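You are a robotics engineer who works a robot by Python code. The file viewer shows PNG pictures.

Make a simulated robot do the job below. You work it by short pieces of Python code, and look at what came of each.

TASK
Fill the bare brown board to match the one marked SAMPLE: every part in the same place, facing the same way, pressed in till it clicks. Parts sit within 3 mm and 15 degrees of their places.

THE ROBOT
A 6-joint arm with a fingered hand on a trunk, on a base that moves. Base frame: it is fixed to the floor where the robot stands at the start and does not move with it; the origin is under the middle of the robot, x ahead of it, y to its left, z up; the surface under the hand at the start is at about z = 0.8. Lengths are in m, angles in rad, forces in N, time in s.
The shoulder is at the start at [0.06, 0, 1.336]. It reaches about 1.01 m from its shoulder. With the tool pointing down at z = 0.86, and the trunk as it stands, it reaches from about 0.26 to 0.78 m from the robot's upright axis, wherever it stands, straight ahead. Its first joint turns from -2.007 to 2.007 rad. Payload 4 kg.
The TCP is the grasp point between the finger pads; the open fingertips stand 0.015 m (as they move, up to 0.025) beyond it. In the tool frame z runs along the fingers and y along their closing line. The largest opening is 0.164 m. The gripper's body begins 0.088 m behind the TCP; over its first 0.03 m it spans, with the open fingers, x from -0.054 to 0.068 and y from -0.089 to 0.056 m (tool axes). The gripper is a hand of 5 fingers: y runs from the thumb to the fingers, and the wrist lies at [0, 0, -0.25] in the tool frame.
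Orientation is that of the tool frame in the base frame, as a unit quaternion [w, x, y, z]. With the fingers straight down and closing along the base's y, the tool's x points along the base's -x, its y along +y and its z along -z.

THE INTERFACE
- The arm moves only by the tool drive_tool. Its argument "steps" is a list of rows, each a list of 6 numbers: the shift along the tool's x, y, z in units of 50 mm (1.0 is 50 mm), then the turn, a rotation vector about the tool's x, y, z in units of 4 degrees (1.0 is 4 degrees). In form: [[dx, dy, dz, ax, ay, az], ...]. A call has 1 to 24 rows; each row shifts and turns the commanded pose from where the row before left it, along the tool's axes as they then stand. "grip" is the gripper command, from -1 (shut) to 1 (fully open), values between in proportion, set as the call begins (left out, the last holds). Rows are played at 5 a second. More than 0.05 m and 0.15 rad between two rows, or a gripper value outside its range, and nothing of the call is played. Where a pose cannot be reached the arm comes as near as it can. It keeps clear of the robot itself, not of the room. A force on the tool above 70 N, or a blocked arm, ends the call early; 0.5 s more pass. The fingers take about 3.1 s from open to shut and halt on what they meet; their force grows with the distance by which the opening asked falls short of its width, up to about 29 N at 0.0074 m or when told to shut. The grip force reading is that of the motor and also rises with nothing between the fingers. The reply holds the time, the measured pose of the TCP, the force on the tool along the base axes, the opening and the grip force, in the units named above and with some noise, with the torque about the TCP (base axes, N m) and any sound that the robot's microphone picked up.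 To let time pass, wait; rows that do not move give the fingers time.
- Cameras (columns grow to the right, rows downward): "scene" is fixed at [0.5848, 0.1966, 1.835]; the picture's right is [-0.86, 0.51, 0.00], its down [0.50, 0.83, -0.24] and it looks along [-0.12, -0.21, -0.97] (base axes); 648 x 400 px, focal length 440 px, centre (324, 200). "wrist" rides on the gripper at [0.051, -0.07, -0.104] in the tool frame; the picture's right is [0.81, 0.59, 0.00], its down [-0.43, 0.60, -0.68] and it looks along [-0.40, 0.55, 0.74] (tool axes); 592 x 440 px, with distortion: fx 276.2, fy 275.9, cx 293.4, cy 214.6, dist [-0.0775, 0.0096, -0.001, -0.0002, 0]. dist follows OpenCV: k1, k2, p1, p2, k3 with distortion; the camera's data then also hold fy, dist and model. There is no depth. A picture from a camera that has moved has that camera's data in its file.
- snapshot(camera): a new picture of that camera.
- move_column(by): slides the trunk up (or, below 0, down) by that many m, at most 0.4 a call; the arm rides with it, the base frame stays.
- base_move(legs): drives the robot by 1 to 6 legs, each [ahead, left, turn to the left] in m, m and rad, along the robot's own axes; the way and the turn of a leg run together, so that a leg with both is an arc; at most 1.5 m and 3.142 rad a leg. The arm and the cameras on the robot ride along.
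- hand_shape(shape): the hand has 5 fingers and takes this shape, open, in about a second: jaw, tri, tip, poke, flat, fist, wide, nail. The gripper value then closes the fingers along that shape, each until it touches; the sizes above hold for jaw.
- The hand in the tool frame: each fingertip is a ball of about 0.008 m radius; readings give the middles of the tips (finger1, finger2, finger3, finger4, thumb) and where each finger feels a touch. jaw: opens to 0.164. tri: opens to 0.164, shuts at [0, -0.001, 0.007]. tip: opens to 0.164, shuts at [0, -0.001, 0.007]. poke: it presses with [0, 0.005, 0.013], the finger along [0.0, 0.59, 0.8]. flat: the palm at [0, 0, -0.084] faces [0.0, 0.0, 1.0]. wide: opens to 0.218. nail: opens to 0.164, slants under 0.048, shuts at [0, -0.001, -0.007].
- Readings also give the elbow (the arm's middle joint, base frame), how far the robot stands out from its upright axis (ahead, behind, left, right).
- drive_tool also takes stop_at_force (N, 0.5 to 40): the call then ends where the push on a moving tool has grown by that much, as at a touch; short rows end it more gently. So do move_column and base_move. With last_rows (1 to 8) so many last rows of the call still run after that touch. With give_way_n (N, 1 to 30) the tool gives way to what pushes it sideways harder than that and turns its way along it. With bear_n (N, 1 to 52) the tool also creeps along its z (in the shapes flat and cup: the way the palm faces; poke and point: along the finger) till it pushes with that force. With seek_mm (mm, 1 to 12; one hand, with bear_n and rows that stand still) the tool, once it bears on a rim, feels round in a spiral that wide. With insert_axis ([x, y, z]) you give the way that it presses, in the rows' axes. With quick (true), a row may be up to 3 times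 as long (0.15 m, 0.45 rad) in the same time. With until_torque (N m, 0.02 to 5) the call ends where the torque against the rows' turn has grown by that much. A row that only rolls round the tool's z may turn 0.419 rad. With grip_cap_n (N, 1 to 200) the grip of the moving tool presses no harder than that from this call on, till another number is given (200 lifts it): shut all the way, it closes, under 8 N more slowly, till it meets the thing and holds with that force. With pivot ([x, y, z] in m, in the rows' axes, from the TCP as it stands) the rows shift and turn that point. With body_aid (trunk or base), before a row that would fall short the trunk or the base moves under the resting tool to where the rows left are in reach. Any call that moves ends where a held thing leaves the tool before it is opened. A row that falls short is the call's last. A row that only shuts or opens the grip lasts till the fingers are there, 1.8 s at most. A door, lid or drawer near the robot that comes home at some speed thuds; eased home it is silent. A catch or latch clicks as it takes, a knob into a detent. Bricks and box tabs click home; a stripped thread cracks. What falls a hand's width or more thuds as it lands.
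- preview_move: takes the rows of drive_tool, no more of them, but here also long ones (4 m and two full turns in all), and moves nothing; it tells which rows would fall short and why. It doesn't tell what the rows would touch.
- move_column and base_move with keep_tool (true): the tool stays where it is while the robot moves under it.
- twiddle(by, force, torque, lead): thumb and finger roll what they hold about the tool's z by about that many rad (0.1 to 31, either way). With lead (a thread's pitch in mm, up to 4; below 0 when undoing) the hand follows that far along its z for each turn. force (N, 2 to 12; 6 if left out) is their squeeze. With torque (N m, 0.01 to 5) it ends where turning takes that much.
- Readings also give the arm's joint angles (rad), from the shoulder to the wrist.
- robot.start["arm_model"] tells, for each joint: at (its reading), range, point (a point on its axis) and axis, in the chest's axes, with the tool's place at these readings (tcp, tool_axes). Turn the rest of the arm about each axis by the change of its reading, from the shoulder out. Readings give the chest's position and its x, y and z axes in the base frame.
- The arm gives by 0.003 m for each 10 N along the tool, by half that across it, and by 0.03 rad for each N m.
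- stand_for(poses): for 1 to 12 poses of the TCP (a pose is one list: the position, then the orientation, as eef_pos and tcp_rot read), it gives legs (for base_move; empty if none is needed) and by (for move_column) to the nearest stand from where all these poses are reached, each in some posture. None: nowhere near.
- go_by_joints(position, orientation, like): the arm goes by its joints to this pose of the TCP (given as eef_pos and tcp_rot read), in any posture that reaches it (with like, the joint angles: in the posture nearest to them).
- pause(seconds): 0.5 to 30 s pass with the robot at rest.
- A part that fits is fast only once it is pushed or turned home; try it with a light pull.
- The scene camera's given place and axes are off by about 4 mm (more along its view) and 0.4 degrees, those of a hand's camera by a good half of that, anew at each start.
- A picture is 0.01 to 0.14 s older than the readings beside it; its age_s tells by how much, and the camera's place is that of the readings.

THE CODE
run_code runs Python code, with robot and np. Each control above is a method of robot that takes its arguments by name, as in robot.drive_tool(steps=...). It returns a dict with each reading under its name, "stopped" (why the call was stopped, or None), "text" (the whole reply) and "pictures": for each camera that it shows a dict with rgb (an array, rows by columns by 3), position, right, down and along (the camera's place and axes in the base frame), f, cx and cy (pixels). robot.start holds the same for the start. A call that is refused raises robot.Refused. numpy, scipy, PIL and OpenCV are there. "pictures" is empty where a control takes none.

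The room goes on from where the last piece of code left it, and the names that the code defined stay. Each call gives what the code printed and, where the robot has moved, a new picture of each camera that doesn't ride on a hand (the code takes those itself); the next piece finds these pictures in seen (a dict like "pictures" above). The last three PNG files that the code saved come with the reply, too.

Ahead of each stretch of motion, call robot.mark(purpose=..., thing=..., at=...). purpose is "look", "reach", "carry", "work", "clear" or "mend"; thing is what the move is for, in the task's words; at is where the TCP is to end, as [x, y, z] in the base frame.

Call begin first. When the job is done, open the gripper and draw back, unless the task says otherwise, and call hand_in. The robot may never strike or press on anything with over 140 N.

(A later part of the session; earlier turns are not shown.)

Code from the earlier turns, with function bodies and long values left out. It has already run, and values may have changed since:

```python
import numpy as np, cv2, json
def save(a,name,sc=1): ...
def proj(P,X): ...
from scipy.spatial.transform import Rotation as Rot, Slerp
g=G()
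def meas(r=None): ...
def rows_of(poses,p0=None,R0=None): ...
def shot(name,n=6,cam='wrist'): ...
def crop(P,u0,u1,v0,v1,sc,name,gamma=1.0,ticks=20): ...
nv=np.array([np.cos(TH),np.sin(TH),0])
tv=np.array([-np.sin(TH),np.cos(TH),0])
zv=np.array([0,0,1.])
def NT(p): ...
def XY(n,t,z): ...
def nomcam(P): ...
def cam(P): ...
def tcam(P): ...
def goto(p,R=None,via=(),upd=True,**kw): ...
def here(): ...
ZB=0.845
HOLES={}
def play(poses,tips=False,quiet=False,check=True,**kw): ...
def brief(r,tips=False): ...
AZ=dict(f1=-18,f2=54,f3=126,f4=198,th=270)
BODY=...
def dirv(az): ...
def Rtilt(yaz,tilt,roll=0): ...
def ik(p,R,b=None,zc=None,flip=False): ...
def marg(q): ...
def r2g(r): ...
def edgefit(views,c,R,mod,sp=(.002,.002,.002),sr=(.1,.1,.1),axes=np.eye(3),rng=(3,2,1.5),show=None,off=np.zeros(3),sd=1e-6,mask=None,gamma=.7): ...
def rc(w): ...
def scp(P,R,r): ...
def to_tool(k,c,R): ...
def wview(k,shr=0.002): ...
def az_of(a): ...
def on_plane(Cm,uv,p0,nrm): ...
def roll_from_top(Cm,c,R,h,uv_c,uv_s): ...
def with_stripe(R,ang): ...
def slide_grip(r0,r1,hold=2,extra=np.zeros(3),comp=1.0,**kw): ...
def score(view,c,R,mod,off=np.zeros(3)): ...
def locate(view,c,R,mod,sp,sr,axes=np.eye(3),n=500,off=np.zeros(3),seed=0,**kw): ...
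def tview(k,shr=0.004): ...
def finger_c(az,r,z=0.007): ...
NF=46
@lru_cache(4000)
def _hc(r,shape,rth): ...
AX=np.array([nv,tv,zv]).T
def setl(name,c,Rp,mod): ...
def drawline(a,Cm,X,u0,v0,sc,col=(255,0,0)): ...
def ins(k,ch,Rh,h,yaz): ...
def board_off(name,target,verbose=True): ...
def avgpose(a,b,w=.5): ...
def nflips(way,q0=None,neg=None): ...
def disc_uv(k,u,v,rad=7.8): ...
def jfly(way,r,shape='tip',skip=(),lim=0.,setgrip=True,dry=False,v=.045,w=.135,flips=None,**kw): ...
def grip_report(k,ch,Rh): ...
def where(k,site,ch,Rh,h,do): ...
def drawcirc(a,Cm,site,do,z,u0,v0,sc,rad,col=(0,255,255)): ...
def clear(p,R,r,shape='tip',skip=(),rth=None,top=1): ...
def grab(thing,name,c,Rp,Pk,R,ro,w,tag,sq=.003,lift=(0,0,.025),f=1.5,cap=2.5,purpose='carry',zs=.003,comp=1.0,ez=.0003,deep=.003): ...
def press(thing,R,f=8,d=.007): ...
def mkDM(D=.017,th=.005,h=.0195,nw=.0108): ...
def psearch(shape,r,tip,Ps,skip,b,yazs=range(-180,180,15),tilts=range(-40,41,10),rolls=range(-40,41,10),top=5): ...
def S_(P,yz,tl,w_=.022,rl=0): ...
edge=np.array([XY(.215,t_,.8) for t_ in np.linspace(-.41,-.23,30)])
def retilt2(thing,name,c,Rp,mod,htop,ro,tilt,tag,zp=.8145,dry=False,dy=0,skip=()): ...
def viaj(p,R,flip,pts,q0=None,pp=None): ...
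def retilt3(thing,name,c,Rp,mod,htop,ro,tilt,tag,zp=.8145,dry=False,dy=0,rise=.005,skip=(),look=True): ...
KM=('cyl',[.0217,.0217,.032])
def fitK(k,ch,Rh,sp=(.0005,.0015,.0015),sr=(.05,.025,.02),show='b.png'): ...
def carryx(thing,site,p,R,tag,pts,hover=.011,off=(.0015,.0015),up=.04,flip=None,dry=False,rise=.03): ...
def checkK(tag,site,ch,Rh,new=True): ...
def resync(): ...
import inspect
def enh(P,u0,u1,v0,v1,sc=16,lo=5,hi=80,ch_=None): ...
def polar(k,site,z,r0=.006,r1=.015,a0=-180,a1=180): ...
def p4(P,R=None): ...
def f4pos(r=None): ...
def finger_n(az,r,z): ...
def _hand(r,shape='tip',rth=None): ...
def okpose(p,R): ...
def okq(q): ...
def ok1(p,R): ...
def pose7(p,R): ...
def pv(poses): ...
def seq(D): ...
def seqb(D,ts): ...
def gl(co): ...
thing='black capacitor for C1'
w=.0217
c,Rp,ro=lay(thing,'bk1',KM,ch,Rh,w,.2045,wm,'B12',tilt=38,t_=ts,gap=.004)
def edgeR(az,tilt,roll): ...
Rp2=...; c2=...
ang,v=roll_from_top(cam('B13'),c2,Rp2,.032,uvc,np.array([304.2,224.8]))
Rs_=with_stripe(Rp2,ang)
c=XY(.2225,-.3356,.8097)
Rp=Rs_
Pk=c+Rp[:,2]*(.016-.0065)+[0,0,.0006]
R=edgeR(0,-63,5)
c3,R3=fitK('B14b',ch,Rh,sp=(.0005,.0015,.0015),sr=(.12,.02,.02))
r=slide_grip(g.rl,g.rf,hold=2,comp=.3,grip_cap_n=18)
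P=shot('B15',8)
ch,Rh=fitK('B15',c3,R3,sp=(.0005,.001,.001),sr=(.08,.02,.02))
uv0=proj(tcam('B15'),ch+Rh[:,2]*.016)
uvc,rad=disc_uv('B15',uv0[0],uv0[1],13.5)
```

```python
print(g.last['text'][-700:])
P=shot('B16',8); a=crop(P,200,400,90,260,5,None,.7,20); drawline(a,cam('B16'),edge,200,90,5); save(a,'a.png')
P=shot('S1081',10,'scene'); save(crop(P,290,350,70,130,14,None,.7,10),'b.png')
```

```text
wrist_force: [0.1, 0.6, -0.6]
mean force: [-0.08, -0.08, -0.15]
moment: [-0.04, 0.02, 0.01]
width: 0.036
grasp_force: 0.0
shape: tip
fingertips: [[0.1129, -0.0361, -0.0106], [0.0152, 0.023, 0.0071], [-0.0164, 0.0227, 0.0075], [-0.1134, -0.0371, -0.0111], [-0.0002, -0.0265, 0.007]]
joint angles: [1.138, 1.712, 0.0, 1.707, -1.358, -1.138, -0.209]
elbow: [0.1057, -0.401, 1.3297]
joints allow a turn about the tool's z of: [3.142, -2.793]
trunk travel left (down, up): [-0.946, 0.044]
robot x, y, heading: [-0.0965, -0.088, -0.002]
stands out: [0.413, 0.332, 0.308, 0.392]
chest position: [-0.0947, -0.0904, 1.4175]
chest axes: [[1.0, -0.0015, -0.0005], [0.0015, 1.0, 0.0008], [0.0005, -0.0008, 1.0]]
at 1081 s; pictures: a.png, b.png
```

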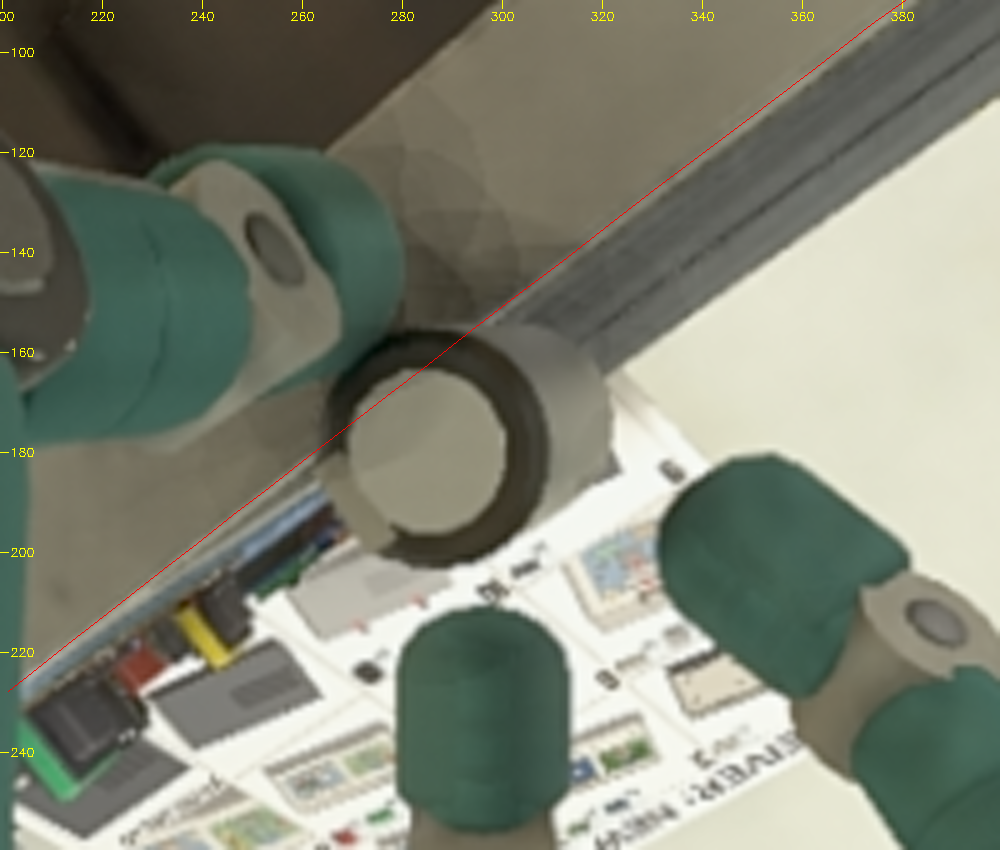

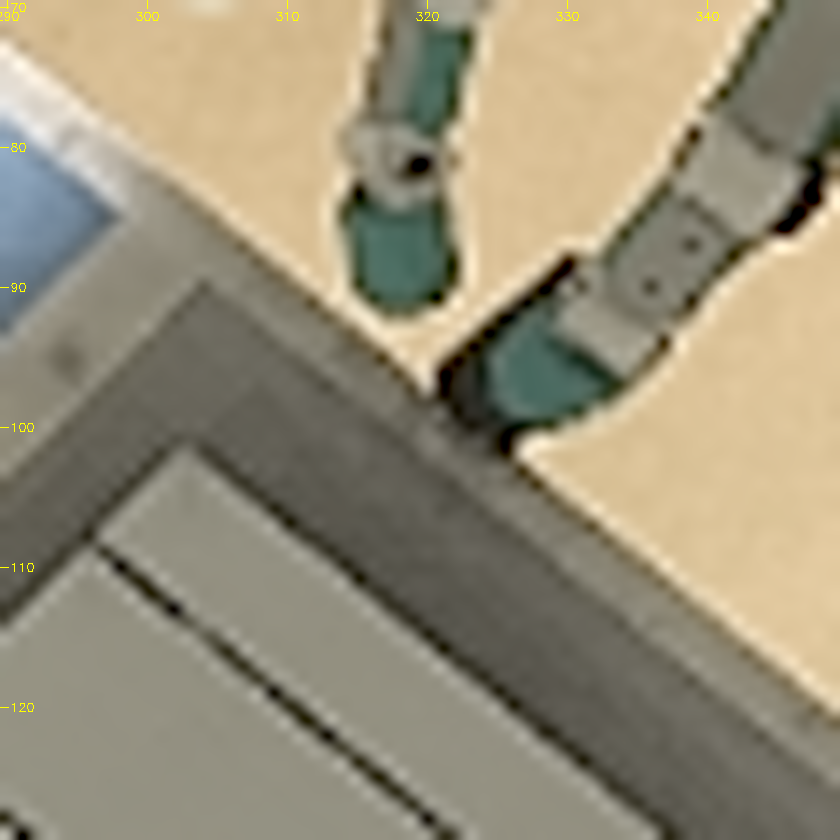

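```python
p_,R_=meas(); tips=np.array(g.last['fingertips']); print([NT(p_+R_@x).round(4) for x in tips[[1,2,4]]])
uvc,rad=disc_uv('B16',285.3,179.8,16); print(uvc,rad, 'before', disc_uv('B14b',314.8,215.8,13.6))
Cm=cam('B16'); Cb=cam('B14b')
d0=np.linalg.norm(to_world_top:=(nomcam(g.pics['B14b'])['pt']+nomcam(g.pics['B14b'])['Rt']@(c3+R3[:,2]*.016))-Cb['position']); print(d0)
best=[]
for n0 in(.198,.202,.206):
  for pit in(-10,0,10):
    top=on_plane(Cm,uvc,XY(n0-.016,0,0),nv); a_=dirv(0)*np.cos(np.radians(pit))+zv*np.sin(np.radians(pit)); Rw=np.array([np.cross(np.cross(-a_,np.cross(zv,-a_)),-a_),np.cross(-a_,np.cross(zv,-a_)),-a_]).T; Rw/=np.linalg.norm(Rw,axis=0)
    cw_=top+a_*.016; best.append((score(wview('B16',.002),cw_,Rw,KM,np.zeros(3)),n0,pit,cw_,Rw))
best.sort(key=lambda x:-x[0]); print([(round(b_[0],1),b_[1],b_[2]) for b_ in best])
cw_,Rw=best[0][3:]
cw_,Rw=locate(wview('B16',.002),cw_,Rw,KM,(.003,.002,.002),(.01,.1,.1),axes=AX,show='b.png',gamma=.8); print('centre',NT(cw_),'axis to top',NT(Rw[:,2]).round(3),'top',NT(cw_+Rw[:,2]*.016),'base',NT(cw_-Rw[:,2]*.016))
```

```text
[array([ 0.2109, -0.3201,  0.8343]), array([ 0.2111, -0.3516,  0.8312]), array([ 0.1881, -0.3317,  0.7892])]
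[284.5837 179.8782] 16.210550838657632 before (array([315.2883, 215.9912]), np.float64(13.701487205016493))
0.14242072216002136
[(np.float64(20.4), 0.202, 10), (np.float64(18.8), 0.198, 10), (np.float64(18.0), 0.198, 0), (np.float64(17.9), 0.206, 10), (np.float64(17.6), 0.202, 0), (np.float64(16.2), 0.206, 0), (np.float64(16.2), 0.198, -10), (np.float64(15.5), 0.202, -10), (np.float64(14.0), 0.206, -10)]
coarse [-1.3 -0.  -1. ] [-0.2  6.1 -3.8] 26.3
fit d [ 1.9 -0.8  0. ] rot [-0.  -1.7 -0.3] sd [0.6 0.2 0.1] [0.6 0.3 0.4] n 52 rms 0.44 dims [21.7 21.7 32. ]
centre [ 0.2023 -0.331   0.8094] axis to top [-0.993  0.071 -0.097] top [ 0.1865 -0.3299  0.8078] base [ 0.2182 -0.3322  0.811 ]
at 1081 s; pictures: b.png
```

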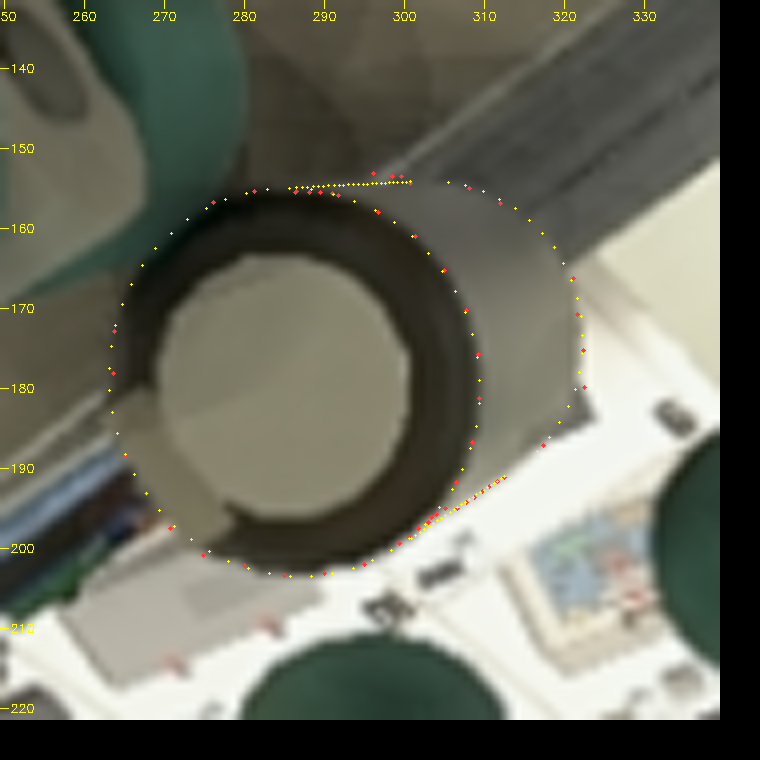

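```python
robot.mark(purpose='mend',thing=thing,at=list(meas()[0]))
r=robot.drive_tool(steps=[[0]*6]*3,grip=r2g(.0165),grip_cap_n=2.5); g.last=r; brief(r,True)
P=shot('B17',6); a=crop(P,200,400,90,260,5,None,.7,20); drawline(a,cam('B17'),edge,200,90,5); save(a,'a.png')
```

```text
t 1081.9 ntz [ 0.1939 -0.3339  0.8162] err [-0.3  0.2 -0.3] deg [-0.1  0.2 -0. ] F [-0.7, 0.4, 1.1] w 0.0187 gf 2.5 stop 
    mean force: [-0.01, 0.15, 0.24]
    touch: [-, [0.0077, 0.01, 0.0095], [-0.0064, 0.0086, 0.0085], -, [-0.0006, -0.0117, 0.0039]]
    tips [[0.1055, -0.0335, -0.0042], [0.0108, 0.0149, 0.0072], [-0.0092, 0.0129, 0.0071], [-0.105, -0.034, -0.0038], [-0.0011, -0.0171, 0.0079]] q [1.138, 1.712, 0.0, 1.707, -1.358, -1.14, -0.209]
at 1082 s; pictures: scene, a.png
```

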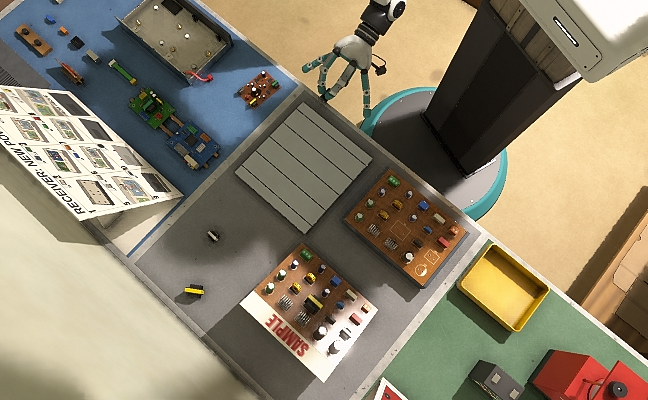

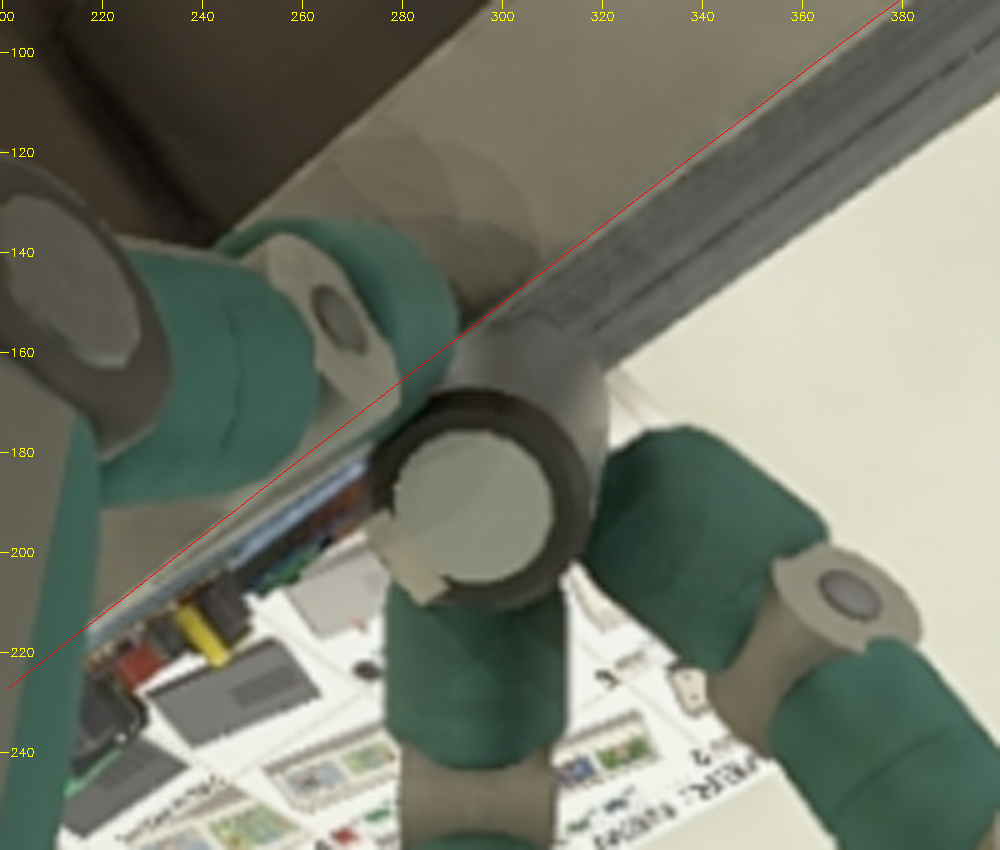

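```python
def fitW(k,uv,rad,n_top,pits=(0,8,16)):
    uvc,rad=disc_uv(k,uv[0],uv[1],rad); Cm=cam(k); L_=[]
    for pit in pits:
        top=on_plane(Cm,uvc,XY(n_top,0,0),nv); a_=nv*np.cos(np.radians(pit))-zv*np.sin(np.radians(pit)); y_=zv-a_*(zv@a_); y_/=np.linalg.norm(y_); Rw=np.array([np.cross(y_,-a_),y_,-a_]).T
        L_.append((score(wview(k,.002),top+a_*.016,Rw,KM,np.zeros(3)),top+a_*.016,Rw))
    L_.sort(key=lambda x:-x[0]); cw_,Rw=locate(wview(k,.002),L_[0][1],L_[0][2],KM,(.002,.002,.002),(.01,.08,.08),axes=AX,show='b.png',gamma=.8)
    print('rad',round(rad,2),'centre',NT(cw_),'axis to top',NT(Rw[:,2]).round(3),'top',NT(cw_+Rw[:,2]*.016),'base',NT(cw_-Rw[:,2]*.016)); return cw_,Rw
cw_,Rw=fitW('B17',(294.2,191),15.5,.191)
p_,R_=meas(); tips=np.array(g.last['fingertips']); print([NT(p_+R_@x).round(4) for x in tips[[1,2,4]]])
```

```text
coarse [-0.6 -0.2  0.2] [-0.3 -1.1 -3.5] 20.4
fit d [-2.1  0.6 -0.3] rot [ 0.   0.5 -0.3] sd [0.8 0.3 0.1] [0.6 0.5 0.4] n 31 rms 0.37 dims [21.7 21.7 32. ]
rad 15.53 centre [ 0.2042 -0.3315  0.8123] axis to top [-0.989  0.067  0.13 ] top [ 0.1884 -0.3304  0.8144] base [ 0.22   -0.3326  0.8103]
[array([ 0.2072, -0.324 ,  0.827 ]), array([ 0.2061, -0.3437,  0.8236]), array([ 0.1931, -0.3333,  0.7974])]
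at 1082 s; pictures: b.png
```

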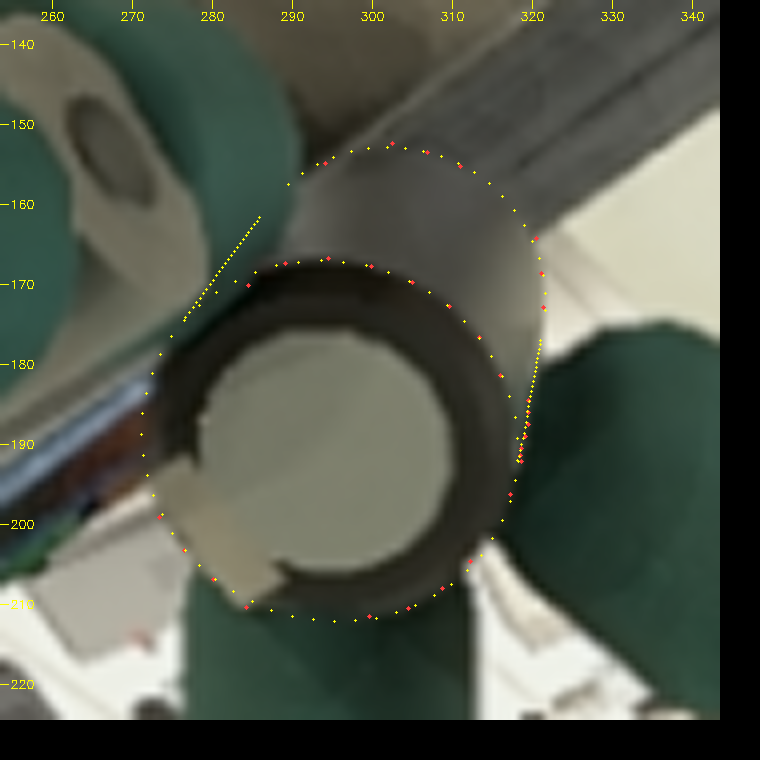

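```python
resync(); R=g.R; p0=here(); robot.mark(purpose='mend',thing=thing,at=list(p0+XY(.012,0,.002)))
ps_=[(p0+XY(dn,0,dz),R) for dn,dz in((.0015,0),(.004,.0003),(.007,.0008),(.010,.0015),(.012,.002),(.012,.002))]
r=play(ps_,grip=r2g(.011),grip_cap_n=3); print(r['fingertips'])
P=shot('B18',6); a=crop(P,200,400,90,260,5,None,.7,20); drawline(a,cam('B18'),edge,200,90,5); save(a,'a.png')
cw_,Rw=fitW('B18',(294.5,191),15.5,.2005,pits=(6,12,18))
p_,R_=meas(); tips=np.array(g.last['fingertips']); print([NT(p_+R_@x).round(4) for x in tips[[1,2,4]]])
```

```text
t 1083.2 ntz [ 0.2061 -0.3326  0.8183] err [-0.2  1.2  0.1] deg [-0.   0.1  0. ] F [0.0, -0.8, -0.4] w 0.0176 gf 2.8 stop 
    touch: [-, [0.0056, 0.0094, 0.0089], [-0.0069, 0.0076, 0.009], -, [0.0003, -0.0123, 0.0055]]
[[0.1022, -0.0325, -0.0022], [0.0102, 0.0152, 0.007], [-0.0094, 0.014, 0.0064], [-0.1025, -0.0329, -0.0033], [-0.0011, -0.0171, 0.0079]]
coarse [-0.7  0.7 -0.5] [ 0.3  2.2 -1.6] 21.6
fit d [-0.7 -0.  -0.3] rot [ 0.  -0.6  0.8] sd [0.9 0.2 0.1] [0.6 0.5 0.5] n 35 rms 0.55 dims [21.7 21.7 32. ]
rad 15.46 centre [ 0.2148 -0.3285  0.8126] axis to top [-0.972  0.013  0.236] top [ 0.1992 -0.3283  0.8164] base [ 0.2303 -0.3287  0.8088]
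[array([ 0.2193, -0.3234,  0.8294]), array([ 0.2182, -0.3428,  0.8269]), array([ 0.2052, -0.3321,  0.7995])]
at 1083 s; pictures: scene, a.png, b.png
```

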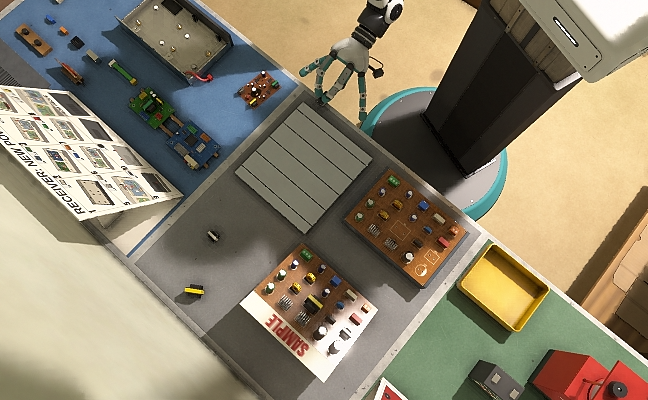

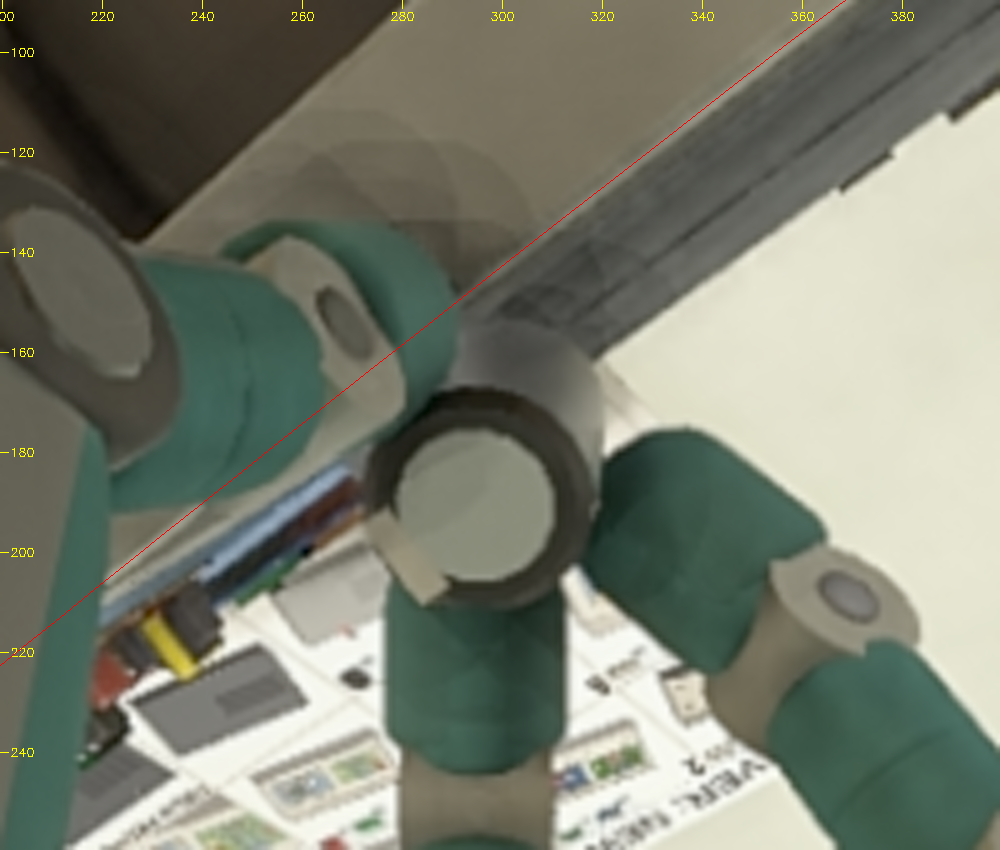

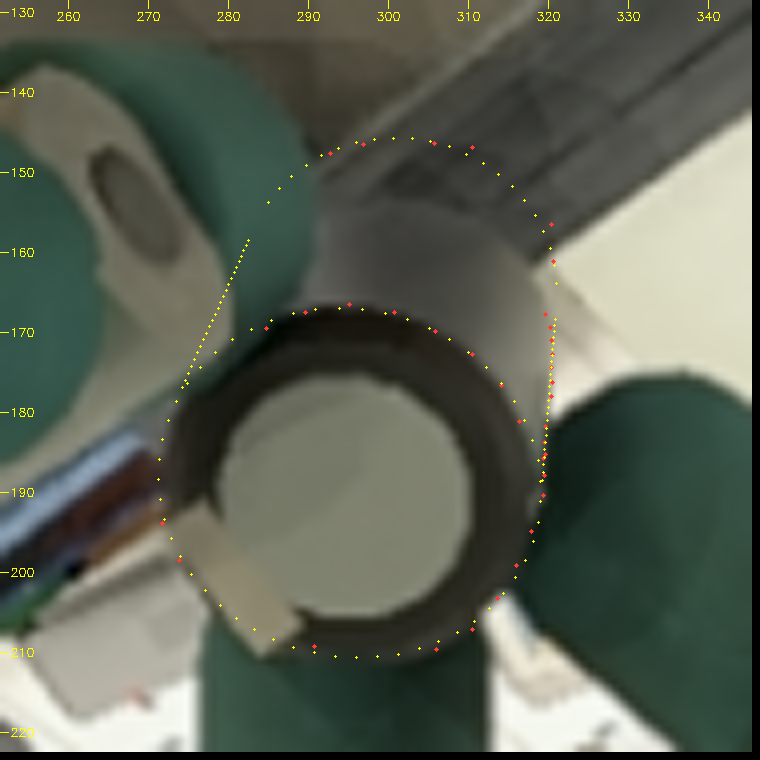

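```python
_handn=_hand
def _hand(r,shape='tip',rth=None):
    if shape not in('trip','trip2'): return _handn(r,shape,rth)
    rs,zs=(.107,-.002) if shape=='trip' else (.097,.003)
    F=[finger_c(-18,rs,zs),finger_c(54,r),finger_c(126,r),finger_c(198,rs,zs),finger_c(270,r)]
    return np.vstack(F+[BODY]),sum([[k]*NF for k in AZ],[])+['body']*len(BODY)
_hc.cache_clear()
cw7,Rw7=fitW('B17',(294.2,191),15.5,.1885,pits=(7.5,)); ch,Rh=to_tool('B17',cw7,Rw7)
ch,Rh=edgefit([tview('B18',.002)],ch,Rh,KM,sp=(.0005,.001,.001),sr=(.02,.02,.01),rng=(1.75,1.5),show='b.png',gamma=.8); grip_report('B18',ch,Rh)
uvc,rad=disc_uv('B18',294.5,191,15.5); ang,v=roll_from_top(tcam('B18'),ch,Rh,.032,uvc,np.array([280.6,201.0])); Rh=with_stripe(Rh,ang); print(uvc,ang,ch*1e3,Rh[:,2])
ps,R=ins('C1',ch,Rh,.032,180); print('stripe az',az_of((R@Rh)[:,0]),NT(ps))
for sh,r_ in(('trip',.0175),('trip2',.0175),('tip',.022),('tip',.025)): print(sh,r_,clear(ps,R,r_,sh,top=4))
print([(round(marg(ik(ps,R,flip=f)),2),ik(ps,R,flip=f).round(2).tolist()) for f in(False,True)])
for tl in(0,10):
    R_=Rtilt(az_of(R[:,1]),tl); p_=XY(HOLES['C1'][0],HOLES['C1'][1],ZB+.022)-R_@[0,0,.007]; print('if it aligns',tl,[clear(p_,R_,r_,sh,top=2) for sh,r_ in(('trip',.0175),('trip2',.0175),('tip',.023))],[(round(marg(ik(p_,R_,flip=f)),2),ik(p_,R_,flip=f).round(2).tolist()) for f in(False,True)])
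```

```text
coarse [-0.7 -0.1 -0.1] [ 0.3 -0.3 -3.1] 21.6
fit d [ 0.3 -0.4 -0.1] rot [-0.   0.5 -0.8] sd [0.7 0.2 0.1] [0.6 0.5 0.4] n 35 rms 0.45 dims [21.7 21.7 32. ]
rad 15.53 centre [ 0.204  -0.3313  0.8123] axis to top [-0.989  0.066  0.134] top [ 0.1881 -0.3303  0.8144] base [ 0.2198 -0.3324  0.8101]
fit d [-0.1 -0.1 -0.2] rot [ 0.1 -1.4  0.1] sd [0.2 0.3 0.5] [0.5 0.4 0.6] n 38 rms 0.45 dims [21.7 21.7 32. ]
balls in part frame (mm) [[-7.0, 15.4, -0.6], [12.4, 12.9, -1.6]]
[294.8308 190.7398] -0.05430945161431332 [ 2.0496  0.7643 10.6102] [ 0.0999 -0.3355 -0.9367]
ins yaz 177.5 tilt 19.6 roll 5.7 pinch h 12.3
stripe az 90.00000000000001 [0.3992 0.1193 0.871 ]
trip 0.0175 [(6.7, 'holder', 'f3'), (10.5, 'bD7', 'f2'), (12.6, 'bQ3', 'f1'), (16.6, 'bC2', 'f2')]
trip2 0.0175 [(6.7, 'holder', 'f3'), (6.9, 'bQ3', 'f1'), (10.5, 'bD7', 'f2'), (16.6, 'bC2', 'f2')]
tip 0.022 [(5.2, 'holder', 'f3'), (7.4, 'bD7', 'f2'), (16.0, 'bC2', 'f2'), (21.5, 'bC11', 'f2')]
tip 0.025 [(4.2, 'holder', 'f3'), (5.8, 'bD7', 'f2'), (15.8, 'bC2', 'f2'), (20.4, 'bC11', 'f2')]
[(np.float64(0.53), [-0.84, 1.23, 0.0, 1.78, 1.24, -0.29, 2.47]), (np.float64(0.79), [-0.84, 1.23, 0.0, 1.78, -1.9, 0.29, -0.67])]
if it aligns 0 [[(10.9, 'bQ3', 'f1'), (14.4, 'bC2', 'f2')], [(7.7, 'bQ3', 'f1'), (14.4, 'bC2', 'f2')], [(13.2, 'bD7', 'f2'), (13.9, 'bC2', 'f2')]] [(np.float64(0.29), [-0.7, 1.23, 0.0, 1.61, 0.0, 0.3, -2.71]), (np.float64(-0.28), [-0.7, 1.23, 0.0, 1.61, -3.14, -0.3, 0.43])]
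if it aligns 10 [[(10.1, 'bQ3', 'f1'), (12.5, 'bD7', 'f2')], [(6.6, 'bQ3', 'f1'), (12.5, 'bD7', 'f2')], [(9.5, 'bD7', 'f2'), (11.8, 'holder', 'f2')]] [(np.float64(0.82), [-0.74, 1.2, 0.0, 1.74, -1.08, 0.09, -1.6]), (np.float64(0.81), [-0.74, 1.2, 0.0, 1.74, 2.06, -0.09, 1.55])]
at 1083 s; pictures: b.png
```

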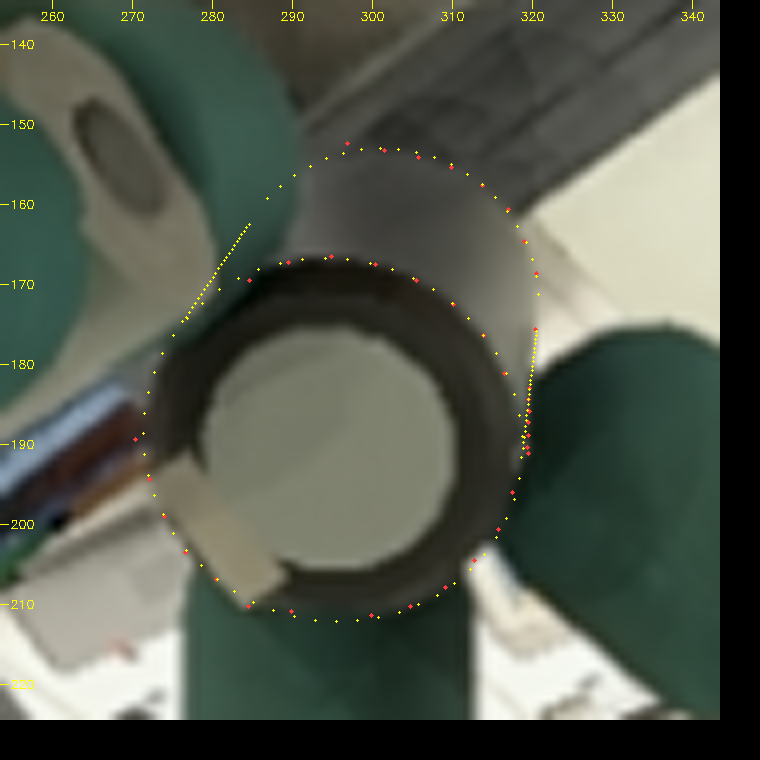

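```python
resync(); robot.mark(purpose='carry',thing=thing,at=list(ps))
pp_=np.array([0,0,.007]); w0=[(here()+XY(.001,0,.012),g.R),(here()+XY(.006,0,.028),g.R)]
wayA,flA=viaj(ps+[0,0,.045],R,True,[(.1,XY(.24,-.325,.865)),(.25,XY(.29,-.29,.878)),(.4,XY(.34,-.24,.882))],pp=pp_)
way=w0+wayA; fl=nflips(w0)+flA
ps_=jfly(way,.0175,shape='trip',flips=fl,w=.12,v=.025,setgrip=False,dry=True,lim=0); print(g.Qr.round(2)[::3])
if 'every row is in reach' in robot.preview_move(steps=rows_of(ps_[:24]))['text']:
    r=jfly(way,.0175,shape='trip',flips=fl,w=.12,v=.025,setgrip=False,lim=0); print(r['fingertips'])
    P=shot('B19',6); save(np.hstack([crop(g.pics[k],255,345,135,225,7,None,.8,10) for k in('B18','B19')]),'a.png')
```

```text
clearance 4.2 ('table', 'th') 0 / 14
every row is in reach
fingertips at the last pose, as now bent (base frame): [[0.298, -0.149, 0.848], [0.387, -0.112, 0.888], [0.406, -0.115, 0.894], [0.493, -0.17, 0.903], [0.398, -0.142, 0.875]] 14
[[ 1.08  1.67  0.    1.74 -1.31 -1.15 -0.2 ]
 [ 0.97  1.5   0.    1.85 -1.35 -1.03 -0.25]
 [ 0.8   1.38  0.    1.88 -1.41 -0.87 -0.31]
 [ 0.61  1.29  0.    1.89 -1.46 -0.73 -0.37]
 [ 0.43  1.24  0.    1.88 -1.5  -0.59 -0.42]]
clearance 4.2 ('table', 'th') 0 / 14
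t 1087.0 ntz [ 0.337  -0.2433  0.8882] err [ 0.  -0.7  0.3] deg [ 0.4 -0.3 -0.2] F [-0.6, -0.2, -0.2] w 0.0186 gf 2.8 stop 
    touch: [-, [0.0061, 0.0107, 0.0077], [-0.0061, 0.0093, 0.0084], -, [0.0002, -0.0121, 0.0048]]
[[0.1012, -0.033, -0.0026], [0.0102, 0.0152, 0.007], [-0.0094, 0.014, 0.0064], [-0.1015, -0.0326, -0.0013], [-0.0011, -0.0171, 0.0079]]
at 1087 s; pictures: scene, a.png
```

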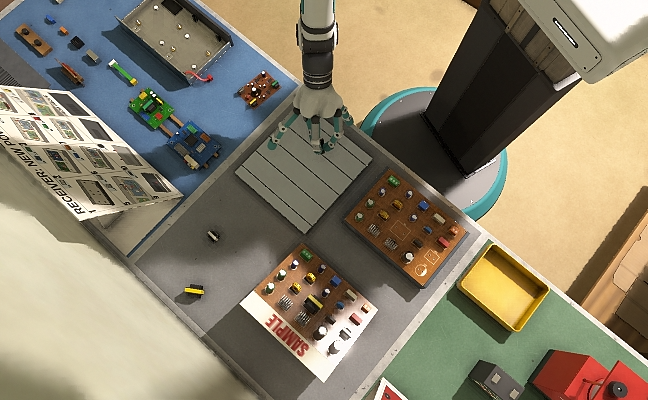

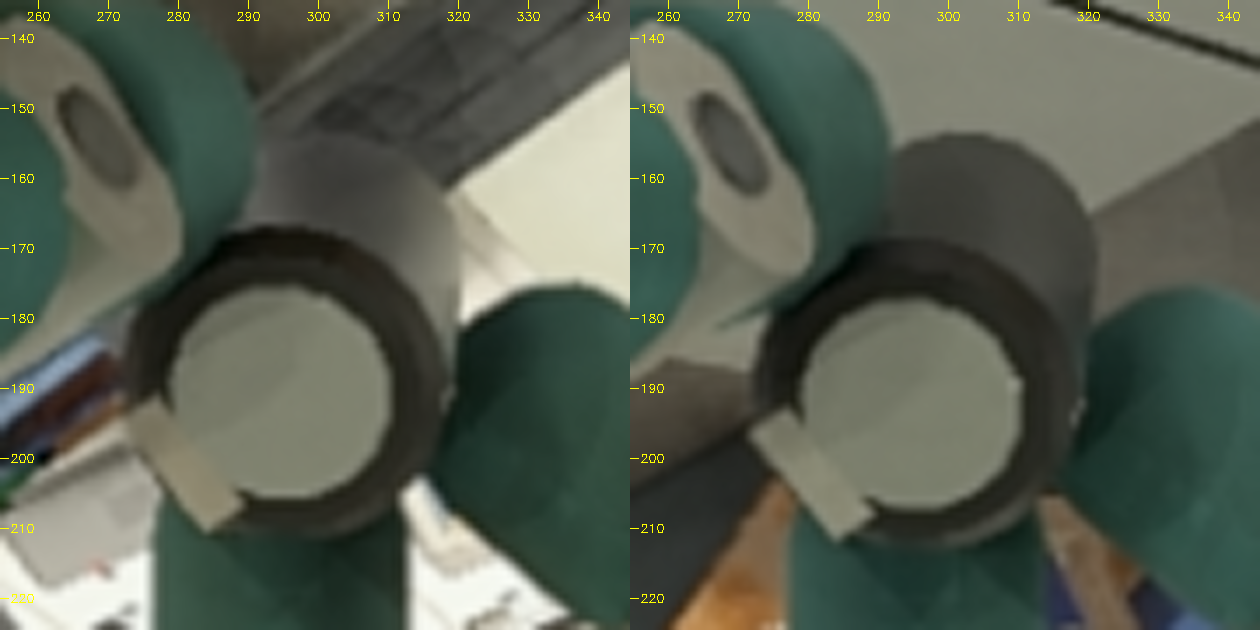

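```python
def refitT(k,ch,Rh,uvs,sp=(.0005,.0007,.0007),sr=(.03,.02,.02)):
    c_,R_=edgefit([tview(k,.002)],ch,Rh,KM,sp=sp,sr=sr,rng=(2,1.5),show='b.png',gamma=.7)
    u0=proj(tcam(k),c_+R_[:,2]*.016); uvc,rad=disc_uv(k,u0[0],u0[1],15.4)
    if uvs is not None:
        ang,v=roll_from_top(tcam(k),c_,R_,.032,uvc,np.array(uvs)); R_=with_stripe(R_,ang); print('stripe corr',round(ang,1))
    print('top uv model',u0.round(1),'seen',uvc.round(1),round(rad,1),'ch',(c_*1e3).round(1),'axis',R_[:,2].round(3)); return c_,R_
ch,Rh=refitT('B19',ch+[0,.0004,0],Rh,(280.6,202.4))
ps,R=ins('C1',ch,Rh,.032,180); o=XY(.0012,.002,0); print(clear(ps,R,.0175,'trip',top=3))
way,fl=viaj(ps+o+[0,0,.045],R,True,[(.2,XY(.36,-.17,.915)),(.55,XY(.39,-.03,.935)),(.85,XY(.40,.08,.925))],pp=pp_)
way+=[(ps+o+[0,0,.045],R),(ps+o+[0,0,.013],R)]; fl+=[True,True]
ps_=jfly(way,.0175,shape='trip',flips=fl,w=.13,v=.035,setgrip=False,dry=True,lim=3); print(g.Qr.round(2)[::3])
if 'every row is in reach' in robot.preview_move(steps=rows_of(ps_[:24]))['text']:
    r=jfly(way,.0175,shape='trip',flips=fl,w=.13,v=.035,setgrip=False,lim=3); print(r['joint angles'])
    P=shot('B20',8); do=board_off('B20','C1'); c3,R3=refitT('B20',ch,Rh,None); where('B20','C1',c3,R3,.032,do)
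    a=crop(P,255,345,115,225,8,None,.6,10); drawcirc(a,cam('B20'),'C1',do,0,255,115,8,.0123); save(a,'a.png')
```

```text
fit d [-0.1  0.2  0.1] rot [ 0.6  0.9 -0.2] sd [0.2 0.3 0.4] [0.4 0.5 1.1] n 38 rms 0.42 dims [21.7 21.7 32. ]
stripe corr 0.1
top uv model [295.1 191.6] seen [294.5 192.4] 15.3 ch [ 1.9  1.3 10.7] axis [ 0.084 -0.325 -0.942]
ins yaz 177.1 tilt 19.0 roll 4.8 pinch h 12.8
[(7.3, 'holder', 'f3'), (10.7, 'bD7', 'f2'), (11.7, 'bQ3', 'f1')]
clearance 17.8 ('bC2', 'f2') 17 / 18
every row is in reach
fingertips at the last pose, as now bent (base frame): [[0.398, 0.147, 0.908], [0.336, 0.224, 0.876], [0.332, 0.244, 0.875], [0.352, 0.343, 0.891], [0.364, 0.242, 0.886]] 18
[[ 0.37  1.21  0.    1.9  -1.52 -0.55 -0.44]
 [ 0.15  1.08  0.    1.98 -1.57 -0.4  -0.5 ]
 [-0.1   1.02  0.    2.   -1.62 -0.26 -0.57]
 [-0.36  0.99  0.    2.   -1.67 -0.11 -0.63]
 [-0.6   1.02  0.    1.95 -1.72  0.06 -0.7 ]
 [-0.82  1.09  0.    1.87 -1.79  0.24 -0.78]]
clearance 17.8 ('bC2', 'f2') 17 / 18
t 1092.3 ntz [0.4015 0.1202 0.8852] err [ 0.7 -0.6  0.8] deg [ 0.  -0.2 -0.3] F [0.8, 0.1, -0.4] w 0.0185 gf 3.0 stop 
    touch: [-, [0.0058, 0.0098, 0.0081], [-0.0057, 0.0083, 0.0084], -, [-0.0005, -0.0121, 0.0058]]
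[-0.834, 1.178, 0.0, 1.819, -1.918, 0.271, -0.651]
board offset mm [2.68 1.82] [('L6', 1, [2.7, 1.7]), ('T8', 1, [2.6, 2.2])]
fit d [-0.   0.   0.1] rot [-0.4  0.9 -0.3] sd [0.2 0.3 0.4] [0.5 0.6 1.2] n 32 rms 0.36 dims [21.7 21.7 32. ]
top uv model [294.6 191.6] seen [294.4 192.5] 15.2 ch [ 1.9  1.4 10.9] axis [ 0.067 -0.332 -0.941]
base [-1.1 -0.8 13.7] pins [-1.1 -0.9  9.7] lean n,t [0.3 0.9] yaw -0.1
at 1092 s; pictures: scene, b.png, a.png
```

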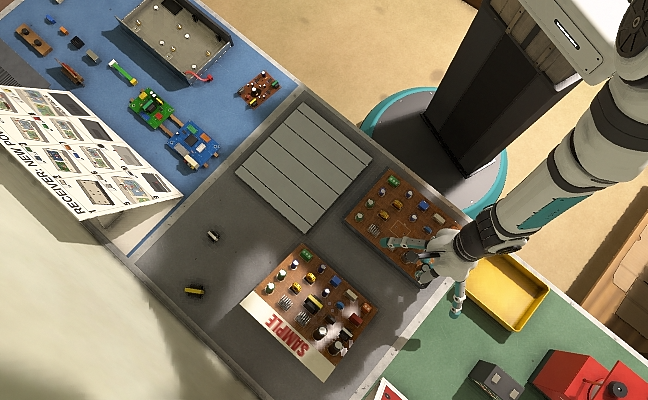

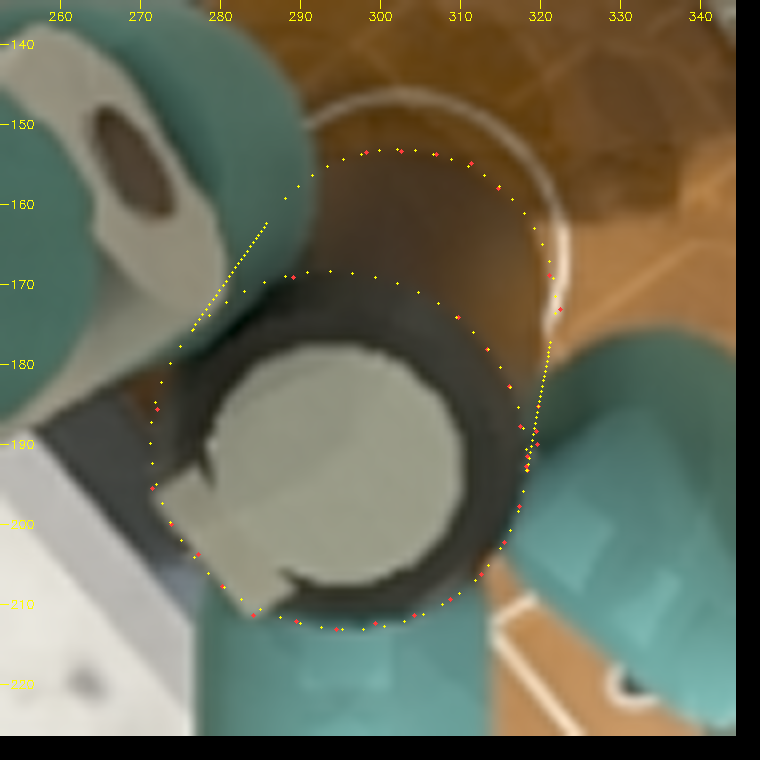

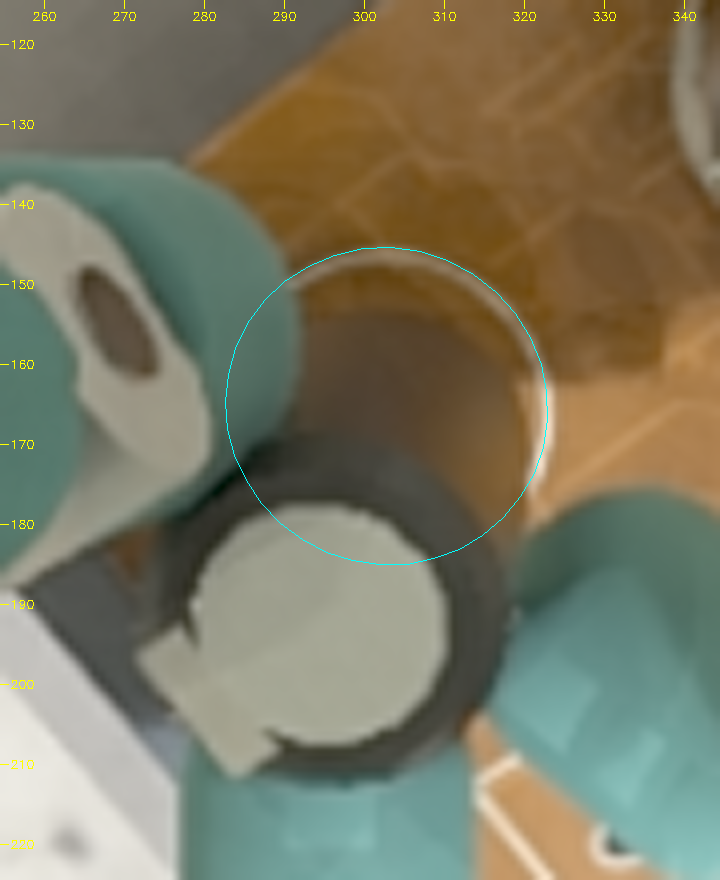

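```python
ch,Rh=avgpose((ch,Rh),(c3,R3)); ps,R=ins('C1',ch,Rh,.032,180); ps=ps+do-XY(.0003,0,0)
def checkT(k):
    P=shot(k,8); do=board_off(k,'C1'); c3,R3=refitT(k,ch,Rh,None,sp=(.0004,.0005,.0005),sr=(.02,.01,.01)); where(k,'C1',c3,R3,.032,do)
    a=crop(P,270,335,135,200,12,None,.6,5); drawcirc(a,cam(k),'C1',do,0,270,135,12,.0121); save(a,'a.png'); return c3,R3,do
r=goto(ps+[0,0,.0065],R,via=[(ps+[0,0,.011],R)],v=.002,w=.02,stop_at_force=2.5,hold=1)
c3,R3,do=checkT('B21')
```

```text
ins yaz 177.0 tilt 19.2 roll 4.3 pinch h 12.8
t 1094.0 ntz [0.4025 0.1212 0.8796] err [0.2 0.5 1.6] deg [-0.1 -0.4 -0.2] F [-0.3, 0.1, -0.4] w 0.018 gf 3.1 stop 
    touch: [-, [0.0068, 0.01, 0.0088], [-0.0063, 0.0089, 0.0089], -, [0.0004, -0.0109, 0.005]]
board offset mm [2.28 2.42] [('L6', 1, [2.3, 2.3]), ('T8', 1, [2.2, 2.8])]
fit d [-0.  -0.4  0.1] rot [ 2.2  0.7 -0.1] sd [0.2 0.3 0.4] [0.6 0.6 0.6] n 33 rms 0.5 dims [21.7 21.7 32. ]
top uv model [294.8 192.3] seen [294.9 193.6] 15.3 ch [ 1.9  1.  10.9] axis [ 0.063 -0.292 -0.954]
base [ 1.6 -0.5  8.2] pins [ 1.7 -0.6  4.2] lean n,t [-2.4  1. ] yaw -0.2
at 1094 s; pictures: scene, b.png, a.png
```

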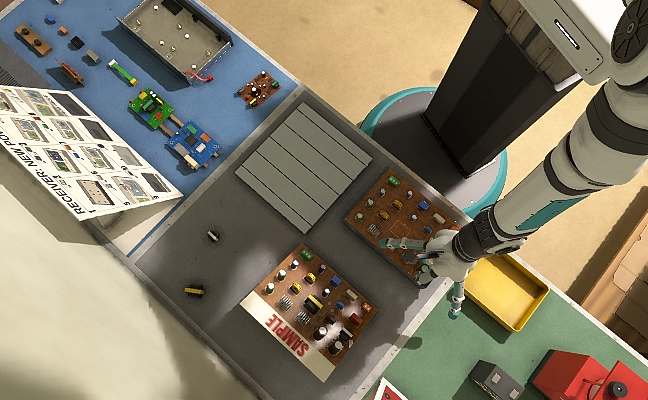

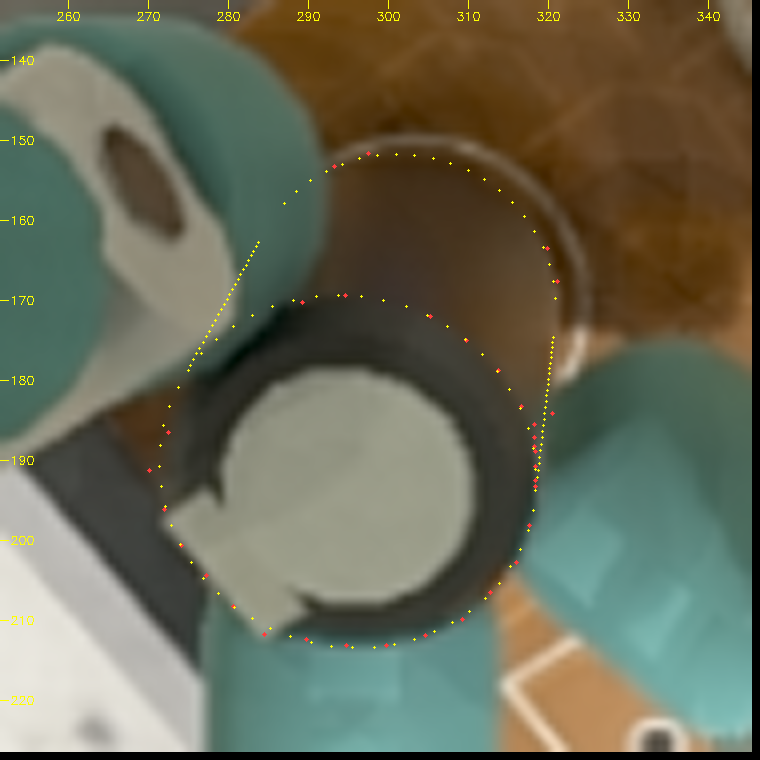

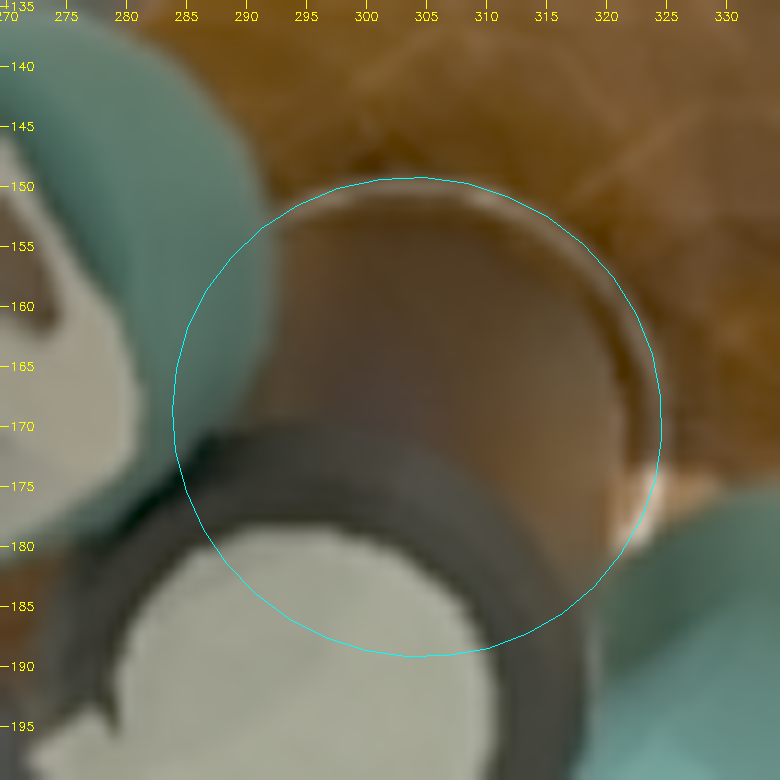

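```python
from scipy.optimize import least_squares
from scipy.ndimage import map_coordinates
def radial_edges(k,cuv,rad,angs,kind,rng=2.2):
    A=g.pics[k]['avg'].astype(float); L_=A.sum(-1) if kind=='ridge' else A[...,2]*2+A[...,1]-A[...,0]*.5; out=[]
    for a_ in np.radians(angs):
        rr=np.arange(rad-rng,rad+rng,.1); pr=np.mean([map_coordinates(L_,[cuv[1]-rr*np.sin(a_+d),cuv[0]+rr*np.cos(a_+d)],order=3) for d in(-.06,-.03,0,.03,.06)],0)
        i=pr.argmax() if kind=='ridge' else np.gradient(pr).argmin(); out.append([cuv[0]+rr[i]*np.cos(a_),cuv[1]-rr[i]*np.sin(a_)])
    return np.array(out)
def circ3(Cm,uv,z,rad):
    X=np.array([NT(on_plane(Cm,u,XY(0,0,z),zv))[:2] for u in uv]); s=least_squares(lambda c_:np.linalg.norm(X-c_,axis=1)-rad,HOLES['C1'][:2],loss='soft_l1',f_scale=.0002); return s.x,(s.fun*1e3).round(1)
def directC1(k,h):
    Cm=cam(k); d=board_off(k,'C1',False); H=XY(HOLES['C1'][0],HOLES['C1'][1],ZB)+d; cu=proj(Cm,H); rp=np.linalg.norm(proj(Cm,H+tv*.012)-cu)
    ur=radial_edges(k,cu,rp,np.arange(-15,116,13),'ridge'); cr,e1=circ3(Cm,ur,ZB,.012)
    cb=proj(tcam(k),ch-Rh[:,2]*.016); rb=np.linalg.norm(proj(tcam(k),ch-Rh[:,2]*.016+Rh[:,0]*.01085)-cb); ub=radial_edges(k,cb,rb-.2,np.arange(0,106,13),'edge',1.5)
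    a=crop(g.pics[k],280,335,140,190,15,None,.5,5)
    for u in ur: cv2.circle(a,tuple(((u-[280,140]+.5)*15).astype(int).tolist()),2,(0,255,255),-1)
    for u in ub: cv2.circle(a,tuple(((u-[280,140]+.5)*15).astype(int).tolist()),2,(255,0,0),-1)
    save(a,'a.png'); print('ring vs do',((cr-NT(H)[:2])*1e3).round(1),e1)
    for hh in(h-.0015,h,h+.0015):
        cb3,e2=circ3(Cm,ub,ZB+hh,.01085); print('h',round(hh*1e3,1),'base-ring',((cb3-cr)*1e3).round(1),e2)
directC1('B21',.0081); where('B21','C1',ch,Rh,.032,do)
```

```text
ring vs do [-0.1  0.3] [ 0.2 -1.8  0.2  0.1 -0.  -0.1 -0.   0.  -0.   0.1  0. ]
h 6.6 base-ring [ 0.3 -0.2] [-0.2  0.1  0.1  0.2 -0.3 -0.2  0.1 -0.1  0.1]
h 8.1 base-ring [ 0.5 -0.5] [-0.2  0.1  0.2  0.2 -0.3 -0.2  0.1 -0.1  0.1]
h 9.6 base-ring [ 0.7 -0.7] [-0.2  0.1  0.2  0.2 -0.2 -0.1  0.1 -0.1  0.1]
base [ 0.6 -0.2  8.2] pins [ 0.6 -0.2  4.2] lean n,t [-0.2  0.2] yaw -0.2
at 1094 s; pictures: a.png
```

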